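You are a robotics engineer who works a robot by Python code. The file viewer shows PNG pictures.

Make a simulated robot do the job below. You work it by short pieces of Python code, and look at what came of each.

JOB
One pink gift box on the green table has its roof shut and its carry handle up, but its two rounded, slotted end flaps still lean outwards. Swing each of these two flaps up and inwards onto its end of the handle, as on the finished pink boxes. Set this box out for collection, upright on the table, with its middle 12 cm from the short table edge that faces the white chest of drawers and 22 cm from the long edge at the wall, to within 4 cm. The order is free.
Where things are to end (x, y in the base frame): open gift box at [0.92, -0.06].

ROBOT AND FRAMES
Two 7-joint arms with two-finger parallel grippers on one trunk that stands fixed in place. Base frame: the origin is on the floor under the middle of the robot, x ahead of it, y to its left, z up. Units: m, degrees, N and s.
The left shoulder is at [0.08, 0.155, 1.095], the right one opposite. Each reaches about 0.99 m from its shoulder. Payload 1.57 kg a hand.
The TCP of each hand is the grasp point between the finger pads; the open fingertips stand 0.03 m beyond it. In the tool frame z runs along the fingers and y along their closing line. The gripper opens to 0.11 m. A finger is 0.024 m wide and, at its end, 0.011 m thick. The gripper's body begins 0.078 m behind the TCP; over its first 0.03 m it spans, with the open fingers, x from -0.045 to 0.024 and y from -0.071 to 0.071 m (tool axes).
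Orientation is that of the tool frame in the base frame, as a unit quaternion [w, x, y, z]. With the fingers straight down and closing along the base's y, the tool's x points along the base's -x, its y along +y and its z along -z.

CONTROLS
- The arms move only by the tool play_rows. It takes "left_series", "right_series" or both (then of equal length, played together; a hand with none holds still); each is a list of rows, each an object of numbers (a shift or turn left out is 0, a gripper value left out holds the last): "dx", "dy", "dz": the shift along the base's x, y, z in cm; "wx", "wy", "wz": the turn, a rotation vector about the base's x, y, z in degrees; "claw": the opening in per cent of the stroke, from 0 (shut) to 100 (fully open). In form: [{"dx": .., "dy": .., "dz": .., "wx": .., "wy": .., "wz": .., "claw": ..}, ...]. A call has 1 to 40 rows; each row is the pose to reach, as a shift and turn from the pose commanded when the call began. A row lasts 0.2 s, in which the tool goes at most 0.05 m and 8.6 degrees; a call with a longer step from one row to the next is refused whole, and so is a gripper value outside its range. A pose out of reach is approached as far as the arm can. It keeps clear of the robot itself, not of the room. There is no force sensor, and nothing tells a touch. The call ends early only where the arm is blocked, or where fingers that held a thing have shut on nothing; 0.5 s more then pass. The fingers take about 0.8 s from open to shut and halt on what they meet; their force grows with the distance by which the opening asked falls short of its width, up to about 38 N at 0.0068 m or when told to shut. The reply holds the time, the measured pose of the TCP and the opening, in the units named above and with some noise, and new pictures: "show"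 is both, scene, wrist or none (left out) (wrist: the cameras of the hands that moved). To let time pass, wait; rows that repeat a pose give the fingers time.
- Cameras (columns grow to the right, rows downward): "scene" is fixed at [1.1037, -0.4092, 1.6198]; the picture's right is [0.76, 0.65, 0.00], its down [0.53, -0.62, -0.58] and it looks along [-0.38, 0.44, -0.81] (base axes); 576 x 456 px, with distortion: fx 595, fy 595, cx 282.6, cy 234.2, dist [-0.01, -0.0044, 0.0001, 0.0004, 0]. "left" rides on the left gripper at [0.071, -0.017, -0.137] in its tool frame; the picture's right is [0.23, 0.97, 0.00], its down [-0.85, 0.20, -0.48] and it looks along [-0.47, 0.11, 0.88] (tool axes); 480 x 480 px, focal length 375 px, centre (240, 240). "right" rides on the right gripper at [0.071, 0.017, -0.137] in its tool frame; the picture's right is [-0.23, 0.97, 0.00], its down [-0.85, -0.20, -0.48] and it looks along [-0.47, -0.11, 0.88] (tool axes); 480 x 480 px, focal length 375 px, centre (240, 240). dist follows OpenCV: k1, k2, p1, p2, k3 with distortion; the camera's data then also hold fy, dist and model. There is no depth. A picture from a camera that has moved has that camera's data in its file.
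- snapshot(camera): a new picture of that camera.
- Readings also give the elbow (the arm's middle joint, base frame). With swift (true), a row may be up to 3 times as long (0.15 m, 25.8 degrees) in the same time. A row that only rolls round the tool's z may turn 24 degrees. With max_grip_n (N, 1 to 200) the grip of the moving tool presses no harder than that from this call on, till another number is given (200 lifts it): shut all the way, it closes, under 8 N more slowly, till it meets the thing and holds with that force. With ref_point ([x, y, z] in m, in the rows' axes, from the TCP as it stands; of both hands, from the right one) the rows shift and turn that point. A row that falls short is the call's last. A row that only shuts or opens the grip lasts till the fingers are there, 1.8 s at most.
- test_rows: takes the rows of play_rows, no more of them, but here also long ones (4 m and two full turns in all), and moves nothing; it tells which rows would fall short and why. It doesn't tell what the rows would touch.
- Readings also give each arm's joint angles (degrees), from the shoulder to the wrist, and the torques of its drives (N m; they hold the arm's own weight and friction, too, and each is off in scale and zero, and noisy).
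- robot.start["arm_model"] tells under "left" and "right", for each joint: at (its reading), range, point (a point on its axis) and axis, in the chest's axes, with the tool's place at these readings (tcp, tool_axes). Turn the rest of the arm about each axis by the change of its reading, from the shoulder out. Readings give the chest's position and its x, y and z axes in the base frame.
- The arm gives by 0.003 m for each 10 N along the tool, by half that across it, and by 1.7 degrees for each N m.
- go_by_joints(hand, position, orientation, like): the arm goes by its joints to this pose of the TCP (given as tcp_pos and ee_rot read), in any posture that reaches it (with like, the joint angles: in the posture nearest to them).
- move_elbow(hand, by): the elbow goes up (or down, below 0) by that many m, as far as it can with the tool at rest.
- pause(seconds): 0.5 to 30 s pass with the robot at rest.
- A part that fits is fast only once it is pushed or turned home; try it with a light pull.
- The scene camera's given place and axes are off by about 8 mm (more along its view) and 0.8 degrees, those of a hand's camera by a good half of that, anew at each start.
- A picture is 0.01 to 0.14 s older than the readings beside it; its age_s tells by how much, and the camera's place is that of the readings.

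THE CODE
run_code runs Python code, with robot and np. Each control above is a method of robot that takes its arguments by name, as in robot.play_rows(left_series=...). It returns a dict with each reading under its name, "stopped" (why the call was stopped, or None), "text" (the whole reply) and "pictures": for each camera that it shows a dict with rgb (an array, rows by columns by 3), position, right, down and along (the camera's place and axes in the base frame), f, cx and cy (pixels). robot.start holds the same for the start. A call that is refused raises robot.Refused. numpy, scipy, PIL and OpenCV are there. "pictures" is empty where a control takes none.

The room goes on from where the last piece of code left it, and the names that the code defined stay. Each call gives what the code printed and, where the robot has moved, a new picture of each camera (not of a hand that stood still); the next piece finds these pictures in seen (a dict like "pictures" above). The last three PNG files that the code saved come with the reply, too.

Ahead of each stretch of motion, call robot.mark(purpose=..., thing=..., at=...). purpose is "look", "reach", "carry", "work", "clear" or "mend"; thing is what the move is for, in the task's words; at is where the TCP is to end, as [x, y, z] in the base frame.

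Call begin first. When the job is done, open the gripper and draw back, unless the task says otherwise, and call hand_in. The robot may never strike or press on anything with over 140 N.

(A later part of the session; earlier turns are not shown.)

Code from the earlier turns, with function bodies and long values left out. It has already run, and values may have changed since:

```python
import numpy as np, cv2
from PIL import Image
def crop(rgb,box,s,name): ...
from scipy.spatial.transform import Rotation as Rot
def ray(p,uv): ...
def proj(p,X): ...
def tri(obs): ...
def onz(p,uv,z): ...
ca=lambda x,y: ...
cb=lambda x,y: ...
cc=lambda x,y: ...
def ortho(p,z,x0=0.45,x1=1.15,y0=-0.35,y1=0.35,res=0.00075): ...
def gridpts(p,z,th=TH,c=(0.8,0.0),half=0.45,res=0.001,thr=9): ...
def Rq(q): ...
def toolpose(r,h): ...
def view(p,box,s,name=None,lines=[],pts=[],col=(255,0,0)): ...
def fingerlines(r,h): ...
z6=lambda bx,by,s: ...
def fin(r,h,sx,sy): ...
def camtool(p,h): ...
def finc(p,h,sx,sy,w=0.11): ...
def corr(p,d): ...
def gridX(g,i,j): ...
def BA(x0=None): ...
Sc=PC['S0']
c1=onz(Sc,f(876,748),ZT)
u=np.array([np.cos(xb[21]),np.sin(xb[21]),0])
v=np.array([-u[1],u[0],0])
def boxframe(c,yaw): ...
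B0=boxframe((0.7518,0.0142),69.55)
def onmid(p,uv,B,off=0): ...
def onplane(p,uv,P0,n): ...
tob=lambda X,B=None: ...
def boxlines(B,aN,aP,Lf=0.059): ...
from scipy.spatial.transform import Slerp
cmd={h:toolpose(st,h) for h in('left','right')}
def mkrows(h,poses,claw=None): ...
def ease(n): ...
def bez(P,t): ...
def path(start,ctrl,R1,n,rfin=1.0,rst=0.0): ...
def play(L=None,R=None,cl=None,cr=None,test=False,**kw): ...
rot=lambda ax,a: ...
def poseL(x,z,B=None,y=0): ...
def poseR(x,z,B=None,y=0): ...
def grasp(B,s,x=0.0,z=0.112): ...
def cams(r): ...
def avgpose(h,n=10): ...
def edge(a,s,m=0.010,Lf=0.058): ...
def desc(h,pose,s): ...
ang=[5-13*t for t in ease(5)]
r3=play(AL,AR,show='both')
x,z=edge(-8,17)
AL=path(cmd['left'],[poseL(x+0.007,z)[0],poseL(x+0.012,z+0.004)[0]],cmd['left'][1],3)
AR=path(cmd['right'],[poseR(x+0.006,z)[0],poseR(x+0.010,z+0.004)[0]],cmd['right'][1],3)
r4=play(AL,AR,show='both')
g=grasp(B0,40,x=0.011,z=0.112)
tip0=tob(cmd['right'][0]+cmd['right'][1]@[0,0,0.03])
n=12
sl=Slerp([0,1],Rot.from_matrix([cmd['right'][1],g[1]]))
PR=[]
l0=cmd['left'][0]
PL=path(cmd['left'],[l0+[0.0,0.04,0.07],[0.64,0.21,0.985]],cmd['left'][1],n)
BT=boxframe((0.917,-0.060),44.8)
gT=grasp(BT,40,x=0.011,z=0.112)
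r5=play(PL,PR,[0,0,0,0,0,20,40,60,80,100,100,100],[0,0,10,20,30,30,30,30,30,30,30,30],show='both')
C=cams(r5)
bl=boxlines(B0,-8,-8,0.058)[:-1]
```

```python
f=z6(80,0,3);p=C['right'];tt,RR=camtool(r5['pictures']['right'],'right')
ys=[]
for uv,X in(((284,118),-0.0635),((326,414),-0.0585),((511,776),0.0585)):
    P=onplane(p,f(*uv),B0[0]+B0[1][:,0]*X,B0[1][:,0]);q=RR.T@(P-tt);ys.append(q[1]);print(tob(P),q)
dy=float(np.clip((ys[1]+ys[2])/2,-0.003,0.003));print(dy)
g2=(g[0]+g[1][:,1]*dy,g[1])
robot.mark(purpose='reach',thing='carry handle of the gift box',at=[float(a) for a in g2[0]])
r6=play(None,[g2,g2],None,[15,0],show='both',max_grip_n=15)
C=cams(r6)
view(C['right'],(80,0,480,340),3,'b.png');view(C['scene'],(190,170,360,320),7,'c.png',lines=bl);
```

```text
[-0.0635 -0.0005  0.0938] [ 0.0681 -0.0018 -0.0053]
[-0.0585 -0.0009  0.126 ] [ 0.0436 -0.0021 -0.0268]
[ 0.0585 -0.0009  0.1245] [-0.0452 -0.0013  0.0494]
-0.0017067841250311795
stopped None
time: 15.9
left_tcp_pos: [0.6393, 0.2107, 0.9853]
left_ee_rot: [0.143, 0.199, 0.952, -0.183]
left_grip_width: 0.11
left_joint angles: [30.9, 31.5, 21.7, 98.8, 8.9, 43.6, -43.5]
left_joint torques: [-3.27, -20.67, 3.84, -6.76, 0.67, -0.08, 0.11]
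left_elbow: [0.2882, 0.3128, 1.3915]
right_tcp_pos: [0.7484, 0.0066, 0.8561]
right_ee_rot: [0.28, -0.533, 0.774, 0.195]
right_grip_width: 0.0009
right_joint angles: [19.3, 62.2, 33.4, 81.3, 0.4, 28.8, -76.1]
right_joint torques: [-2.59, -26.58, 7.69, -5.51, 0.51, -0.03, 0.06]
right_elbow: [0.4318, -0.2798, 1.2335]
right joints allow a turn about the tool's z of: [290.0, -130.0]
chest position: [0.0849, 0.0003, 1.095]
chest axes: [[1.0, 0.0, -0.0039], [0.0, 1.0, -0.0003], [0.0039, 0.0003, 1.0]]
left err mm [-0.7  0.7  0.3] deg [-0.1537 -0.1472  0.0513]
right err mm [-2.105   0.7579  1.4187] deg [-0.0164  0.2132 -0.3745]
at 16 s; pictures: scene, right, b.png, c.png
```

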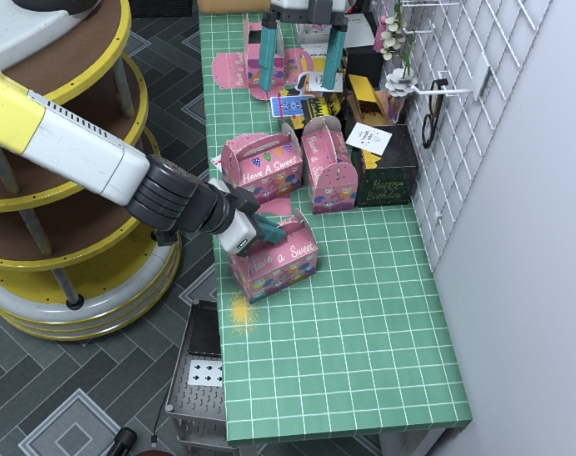

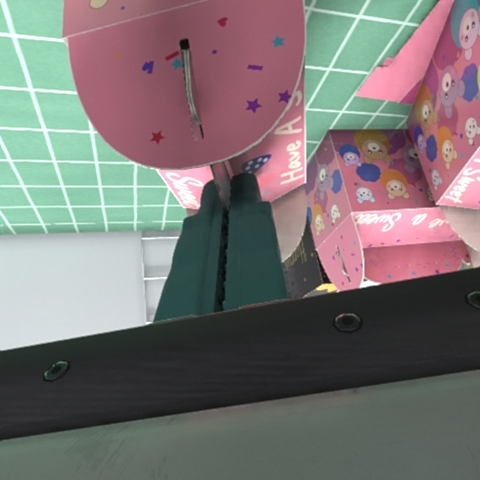

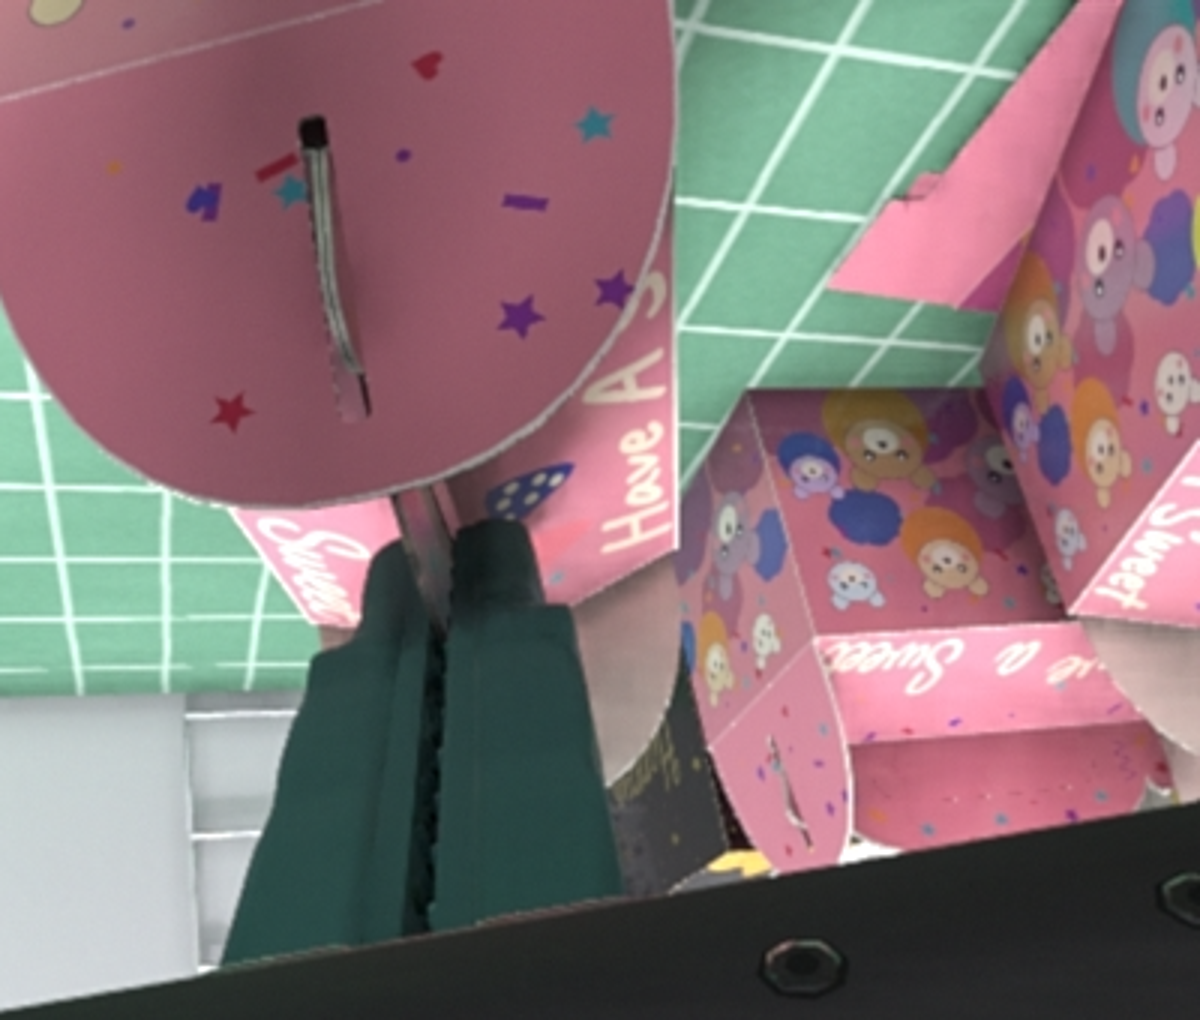

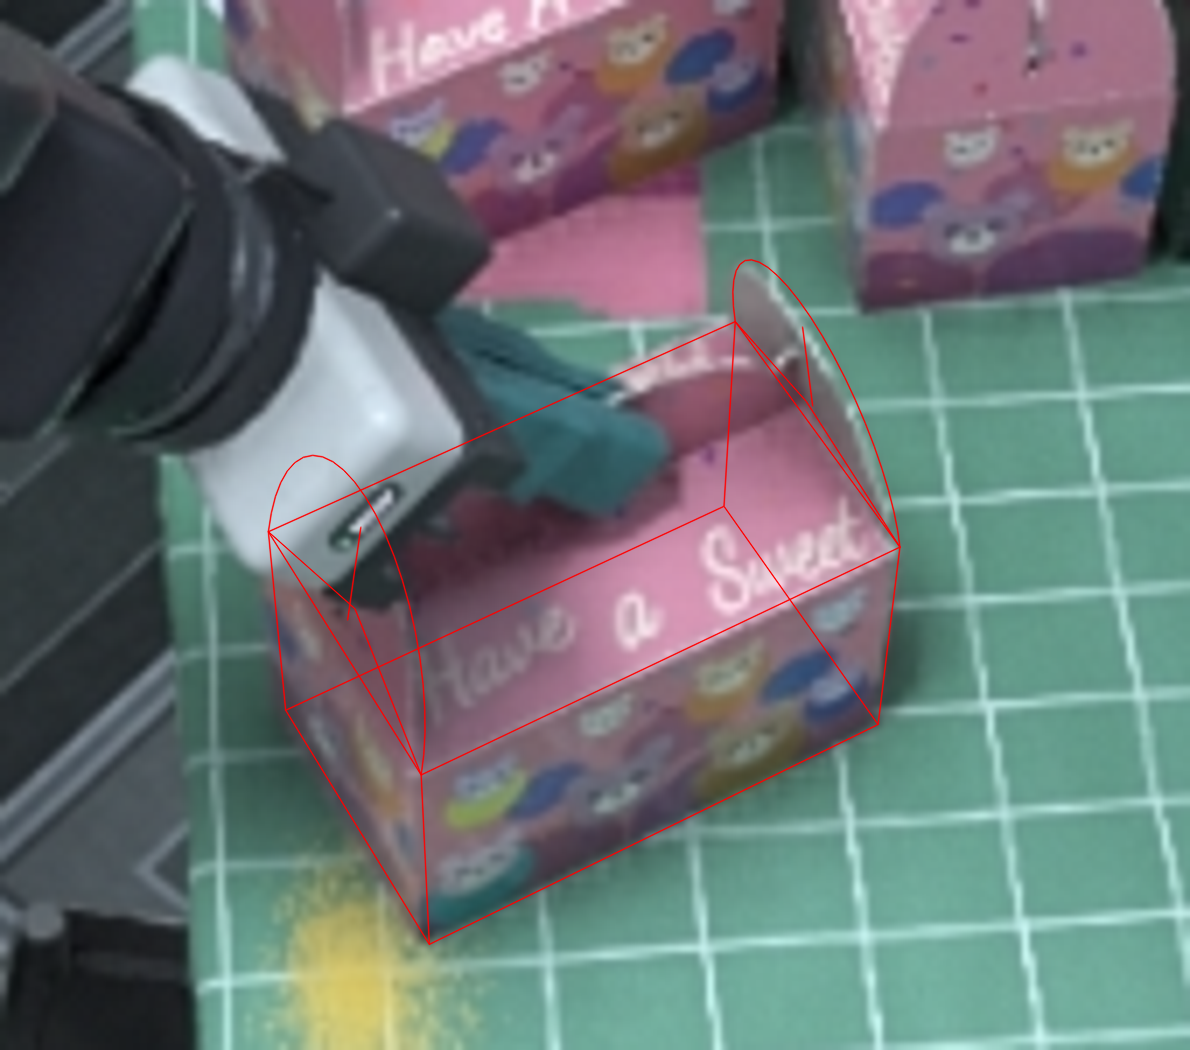

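```python
gT2=(gT[0]+gT[1][:,1]*dy,gT[1])
PR=path(cmd['right'],[g2[0]+[0,0,0.05],gT2[0]+[0,0,0.05],gT2[0]],gT2[1],16,rfin=0.93,rst=0.07)
play(None,PR,test=True)
robot.mark(purpose='carry',thing='gift box',at=[float(a) for a in gT2[0]])
r7=play(None,PR,show='both')
C=cams(r7)
bl=boxlines(BT,-8,-8,0.058)[:-1]
view(C['right'],(80,0,480,340),3,'b.png');view(C['scene'],(270,220,440,390),7,'c.png',lines=bl);
```

```text
every row is in reach
stopped None
time: 19.8
left_tcp_pos: [0.6393, 0.2107, 0.9853]
left_ee_rot: [0.143, 0.199, 0.952, -0.183]
left_grip_width: 0.11
left_joint angles: [30.9, 31.4, 21.7, 98.9, 8.9, 43.6, -43.6]
left_joint torques: [-3.23, -20.17, 3.27, -6.42, 0.63, -0.07, 0.06]
left_elbow: [0.2882, 0.3128, 1.3915]
right_tcp_pos: [0.9119, -0.0666, 0.8539]
right_ee_rot: [0.316, -0.357, 0.87, 0.129]
right_grip_width: 0.001
right_joint angles: [9.7, 75.5, 22.2, 41.9, 2.4, 37.6, -57.4]
right_joint torques: [-2.75, -31.96, 5.3, -7.62, 0.49, -0.49, 0.06]
right_elbow: [0.4654, -0.2139, 1.1503]
right joints allow a turn about the tool's z of: [250.0, -130.0]
chest position: [0.0851, 0.0003, 1.0949]
chest axes: [[1.0, 0.0, -0.0042], [0.0, 1.0, -0.0004], [0.0042, 0.0004, 1.0]]
left err mm [-0.7  0.7  0.3] deg [-0.1537 -0.1472  0.0513]
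right err mm [-0.4248  0.448  -0.7813] deg [-0.1201  0.0266 -0.2032]
at 20 s; pictures: scene, right, b.png, c.png
```

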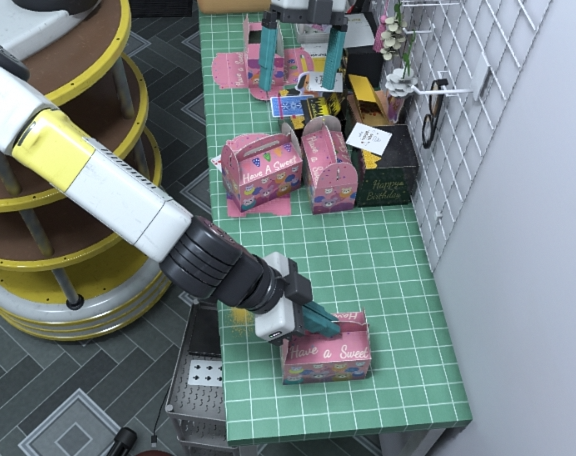

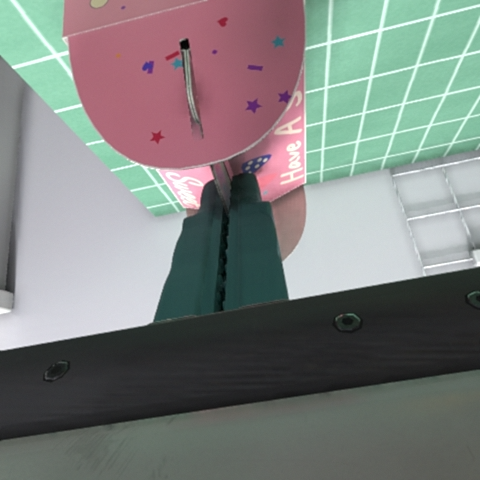

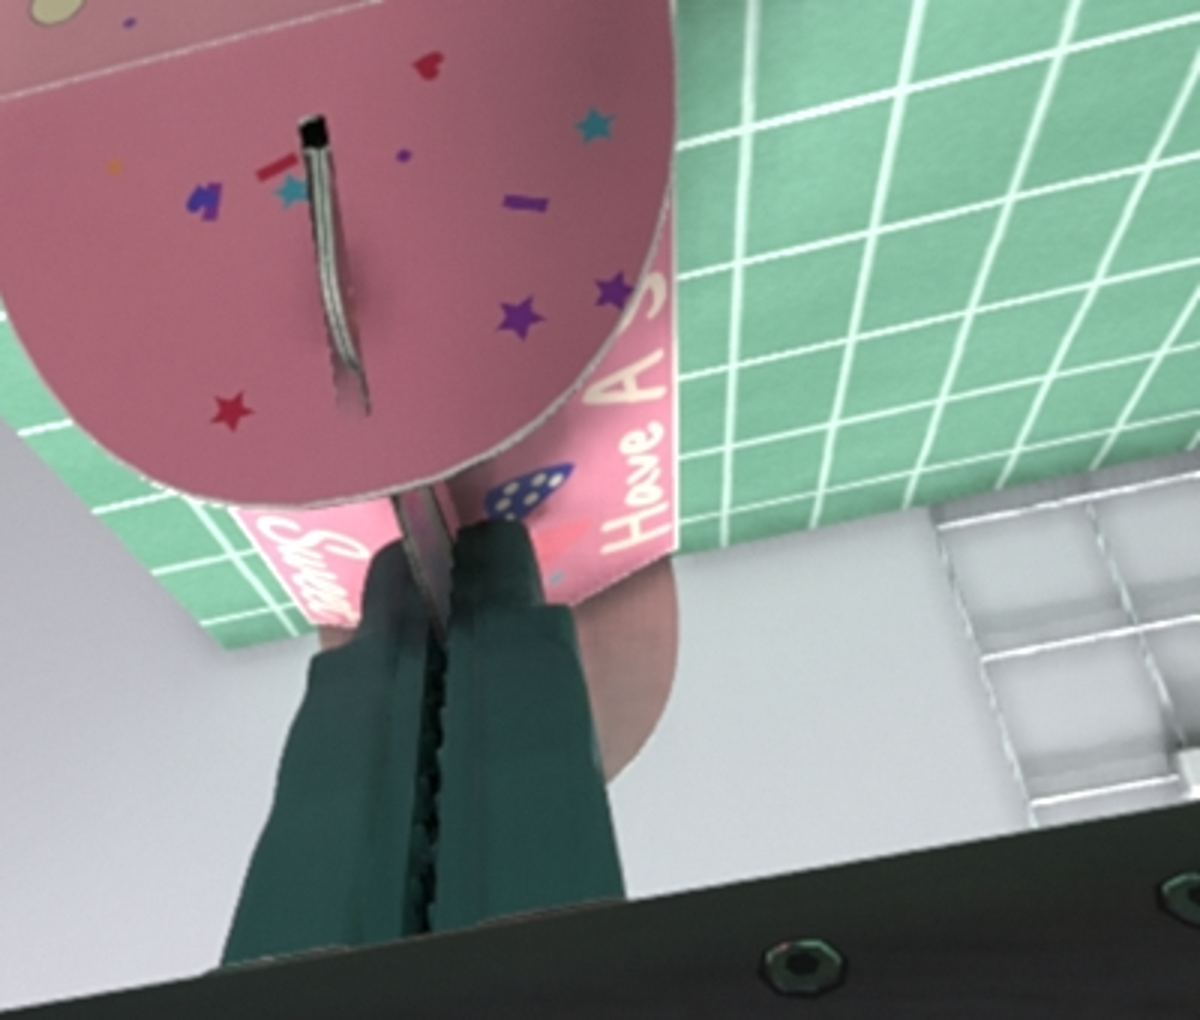

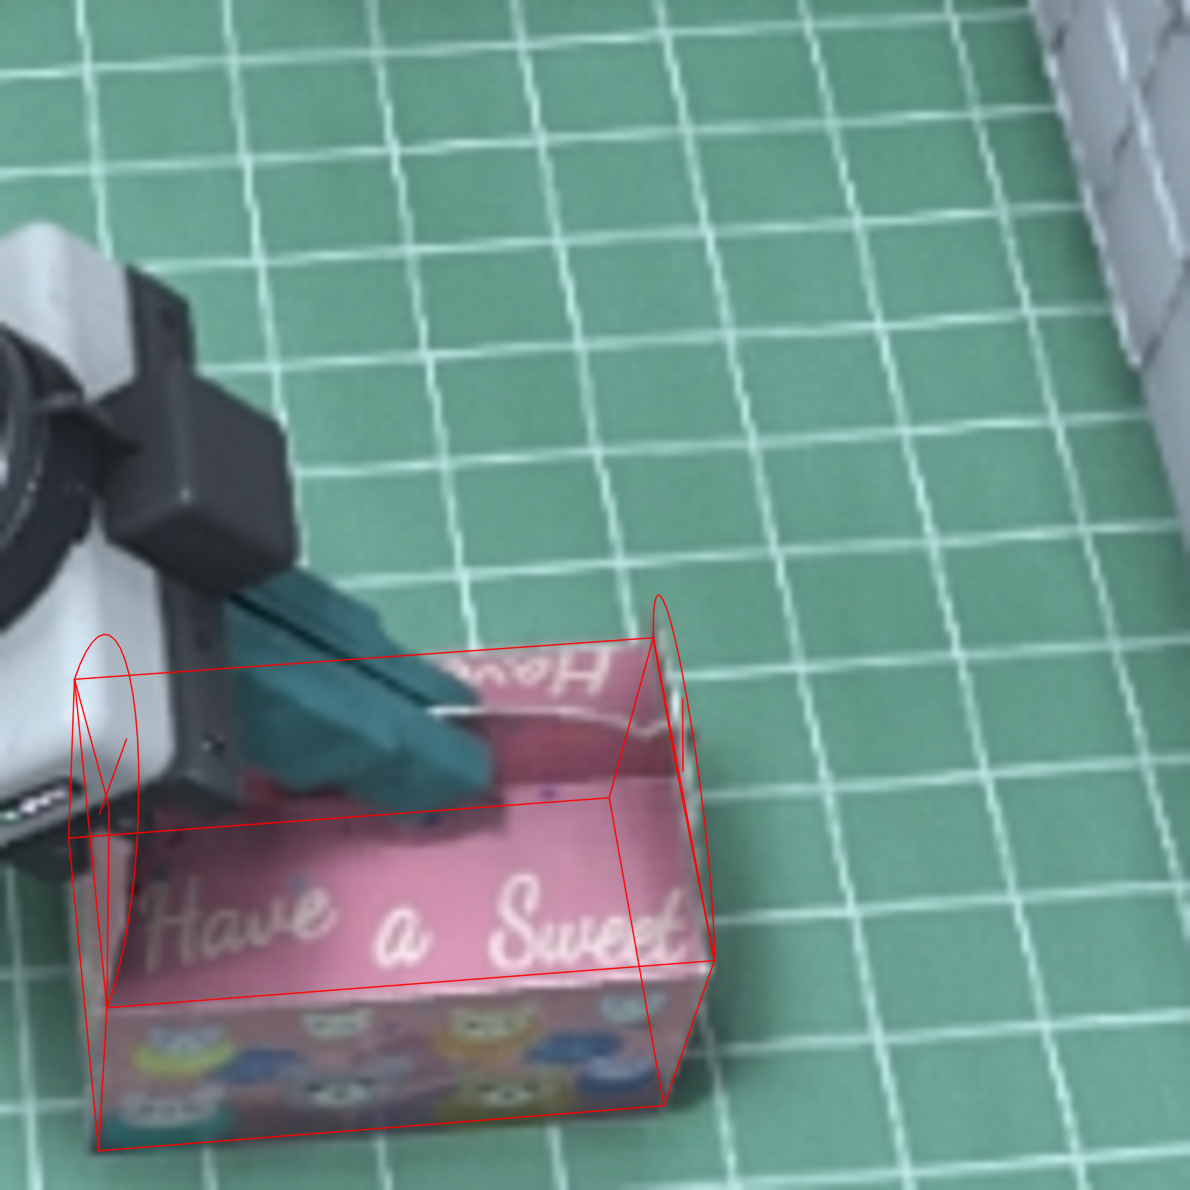

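```python
p0=cmd['right'][0]
end=p0+BT[1]@[-0.15,0.02,0.125]
PR=[cmd['right']]+path(cmd['right'],[p0+BT[1]@[-0.035,0,0.075],end],cmd['right'][1],9)
play(None,PR,test=True)
robot.mark(purpose='clear',thing='gift box',at=[float(a) for a in end])
r8=play(None,PR,None,[30,30,40,55,70,85,100,100,100,100],show='both')
C=cams(r8)
view(C['right'],(100,0,400,300),4,'a.png');view(C['scene'],(205,105,405,395),4,'b.png');view(C['scene'],(270,290,385,395),10,'c.png',lines=bl);
```

```text
every row is in reach
stopped None
time: 22.4
left_tcp_pos: [0.6394, 0.2103, 0.9853]
left_ee_rot: [0.143, 0.199, 0.952, -0.183]
left_grip_width: 0.11
left_joint angles: [30.8, 31.5, 21.7, 98.8, 8.8, 43.7, -43.5]
left_joint torques: [-3.41, -19.73, 2.76, -6.55, 0.65, -0.12, 0.06]
left_elbow: [0.2905, 0.3127, 1.3868]
right_tcp_pos: [0.7914, -0.1578, 0.9799]
right_ee_rot: [0.317, -0.354, 0.87, 0.131]
right_grip_width: 0.1101
right_joint angles: [27.5, 46.6, 29.4, 81.7, 6.0, 30.8, -62.4]
right_joint torques: [-2.38, -25.71, 6.32, -7.52, 0.46, -0.22, 0.05]
right_elbow: [0.3628, -0.3195, 1.3177]
right joints allow a turn about the tool's z of: [270.0, -150.0]
chest position: [0.0835, 0.0011, 1.0944]
chest axes: [[1.0, 0.0001, -0.0037], [-0.0001, 1.0, 0.0], [0.0037, 0.0, 1.0]]
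left err mm [-0.6  0.3  0.3] deg [-0.1537 -0.1472  0.0513]
right err mm [-0.3965  0.7517  0.2187] deg [ 0.2287  0.054  -0.4444]
at 22 s; pictures: scene, right, a.png, b.png, c.png
```

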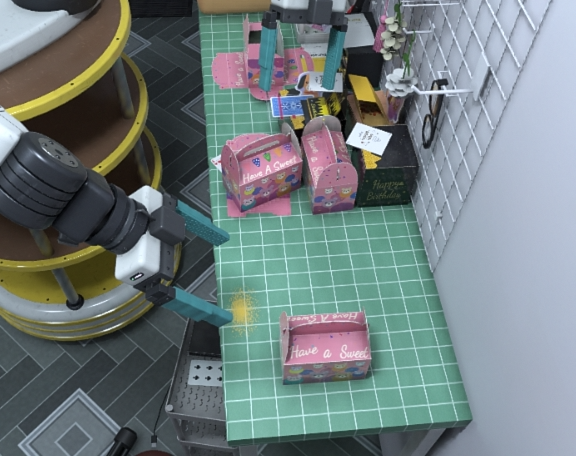

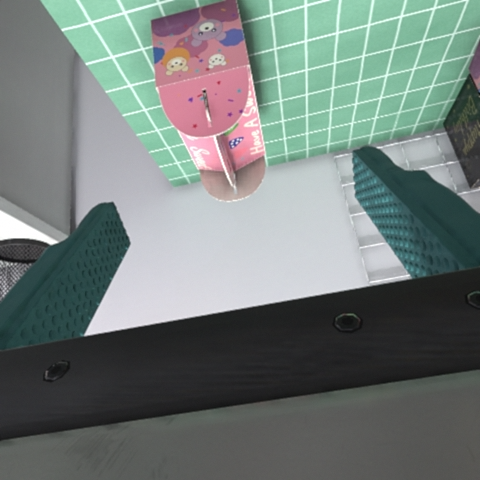

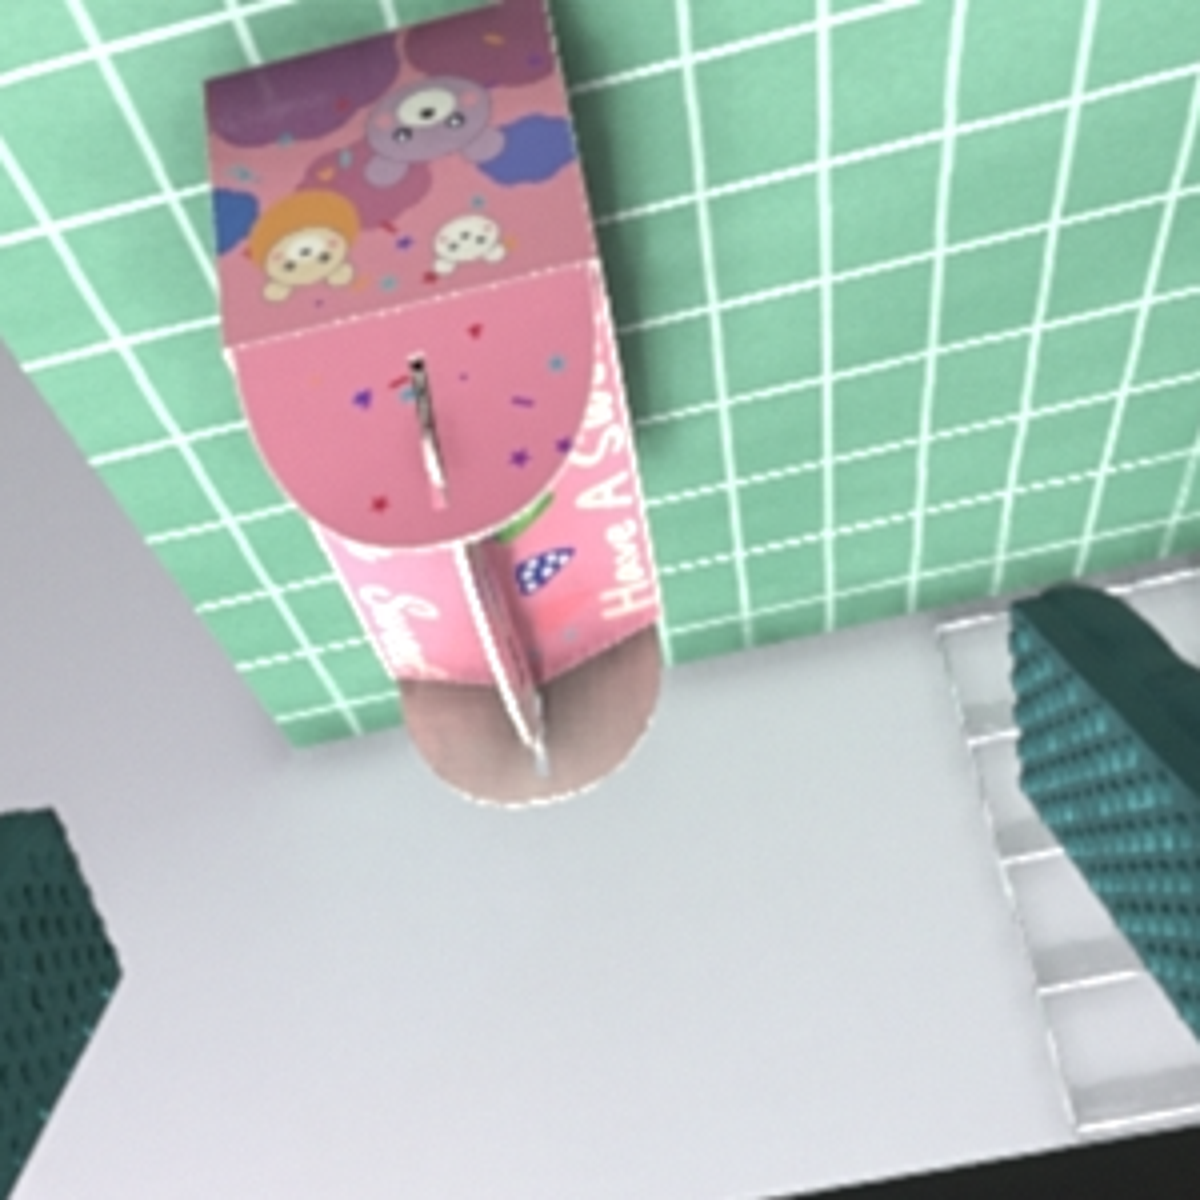

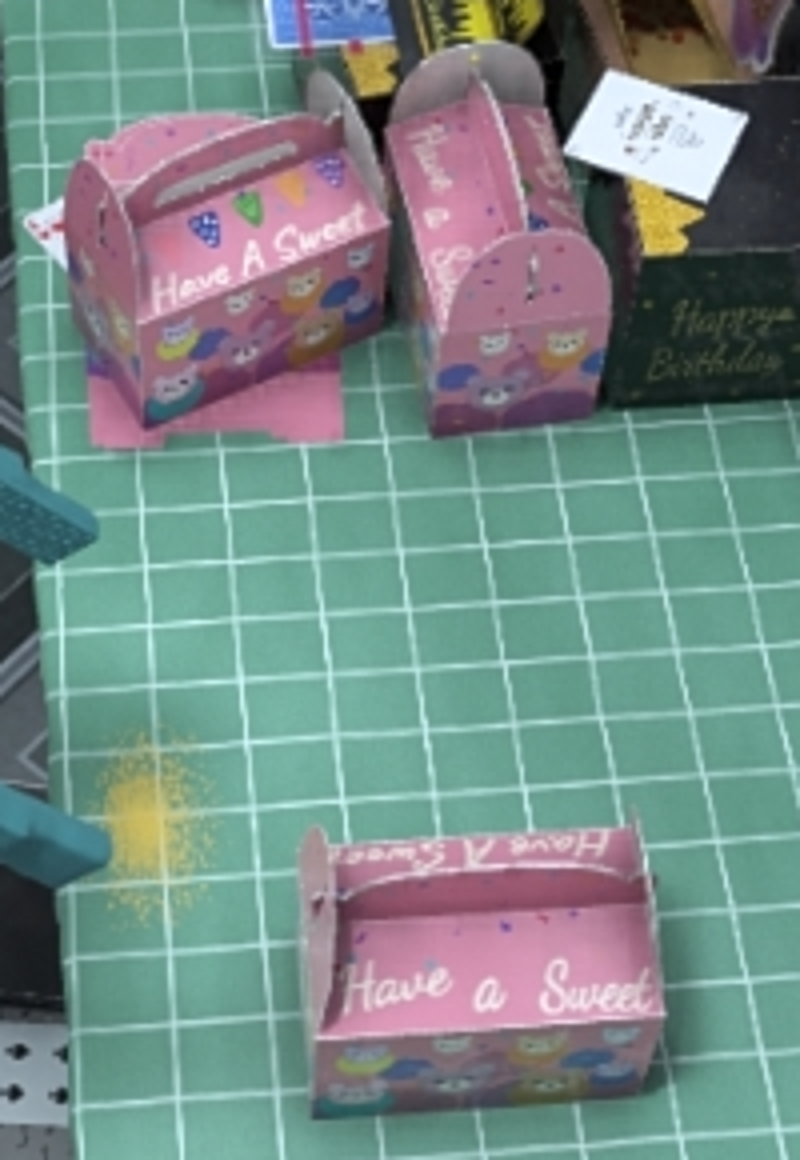

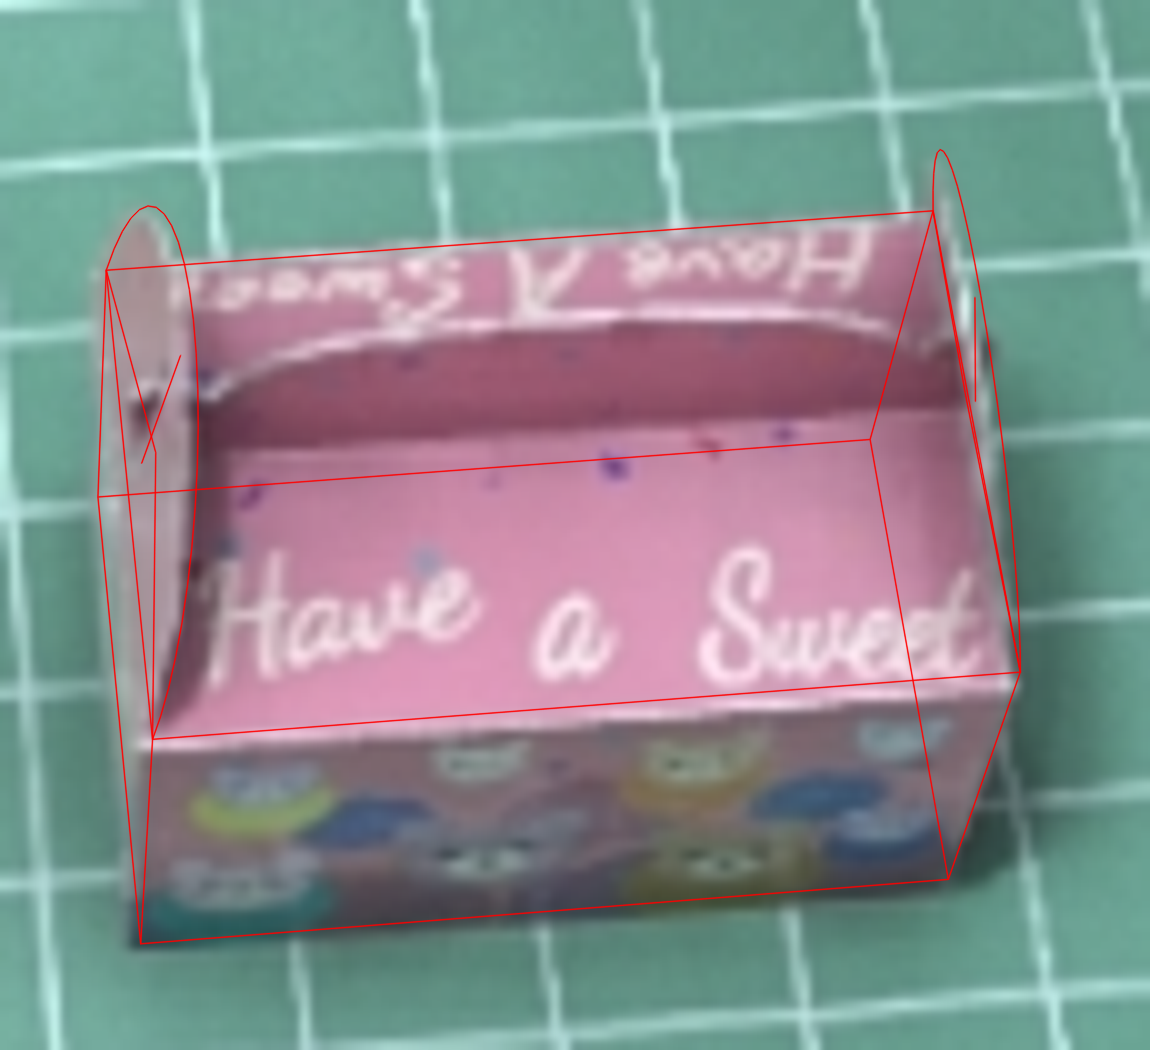

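```python
f=z6(270,290,10)
cs=np.array([onz(C['scene'],f(*q),0.80) for q in((145,745),(1016,684),(932,218),(102,272))]);m=cs.mean(0)
print('middle',m[:2],'to short edge',(c1-m)@u,'to wall edge',(c1-m)@v)
d=np.abs(cv2.GaussianBlur(C['scene']['rgb'],(5,5),0).astype(int)-cv2.GaussianBlur(Sc['rgb'],(5,5),0)).max(2)
Image.fromarray(np.clip(d*4,0,255).astype(np.uint8)).resize((1152,912)).save('a.png')
```

```text
middle [ 0.9173 -0.0613] to short edge 0.11722458194820366 to wall edge 0.2182201906681864
at 22 s; pictures: a.png
```

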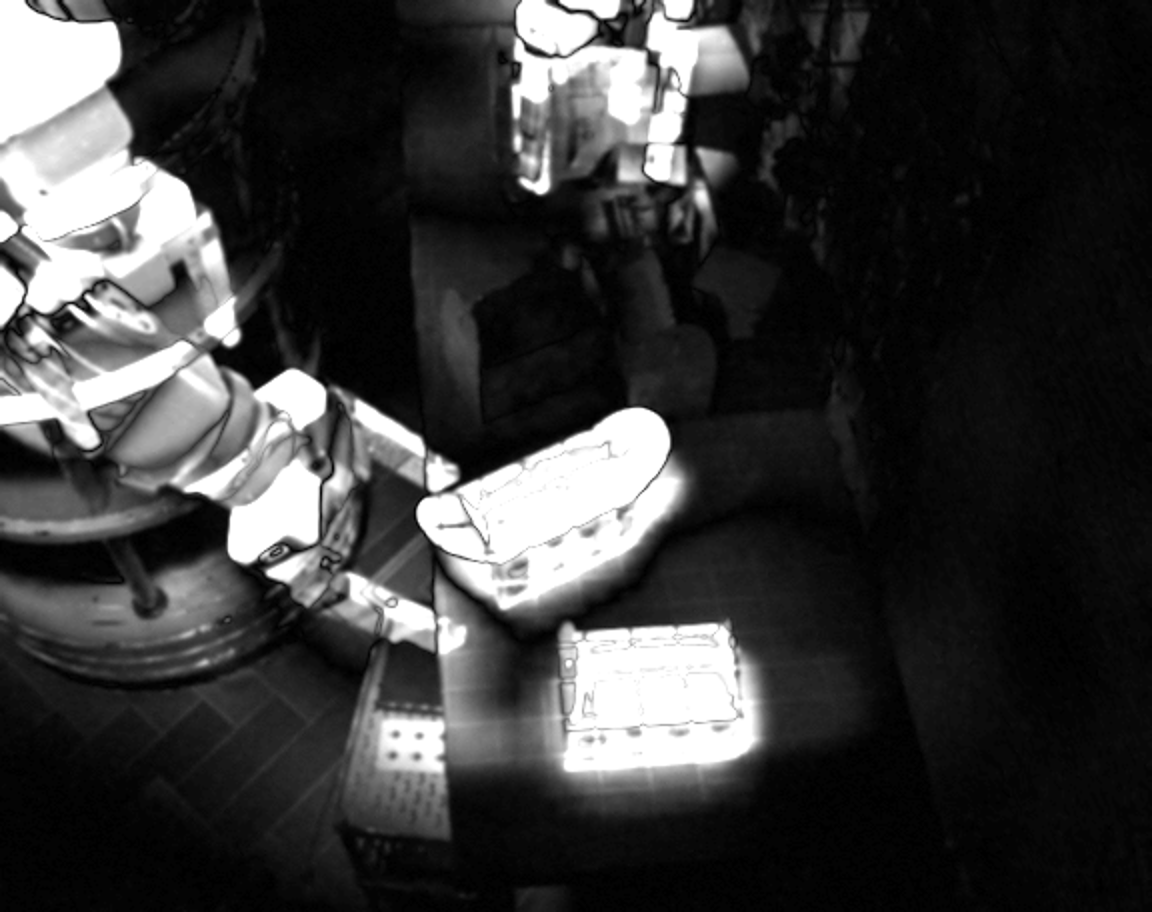

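Request:
hand_in()

```text
Handed in.
```

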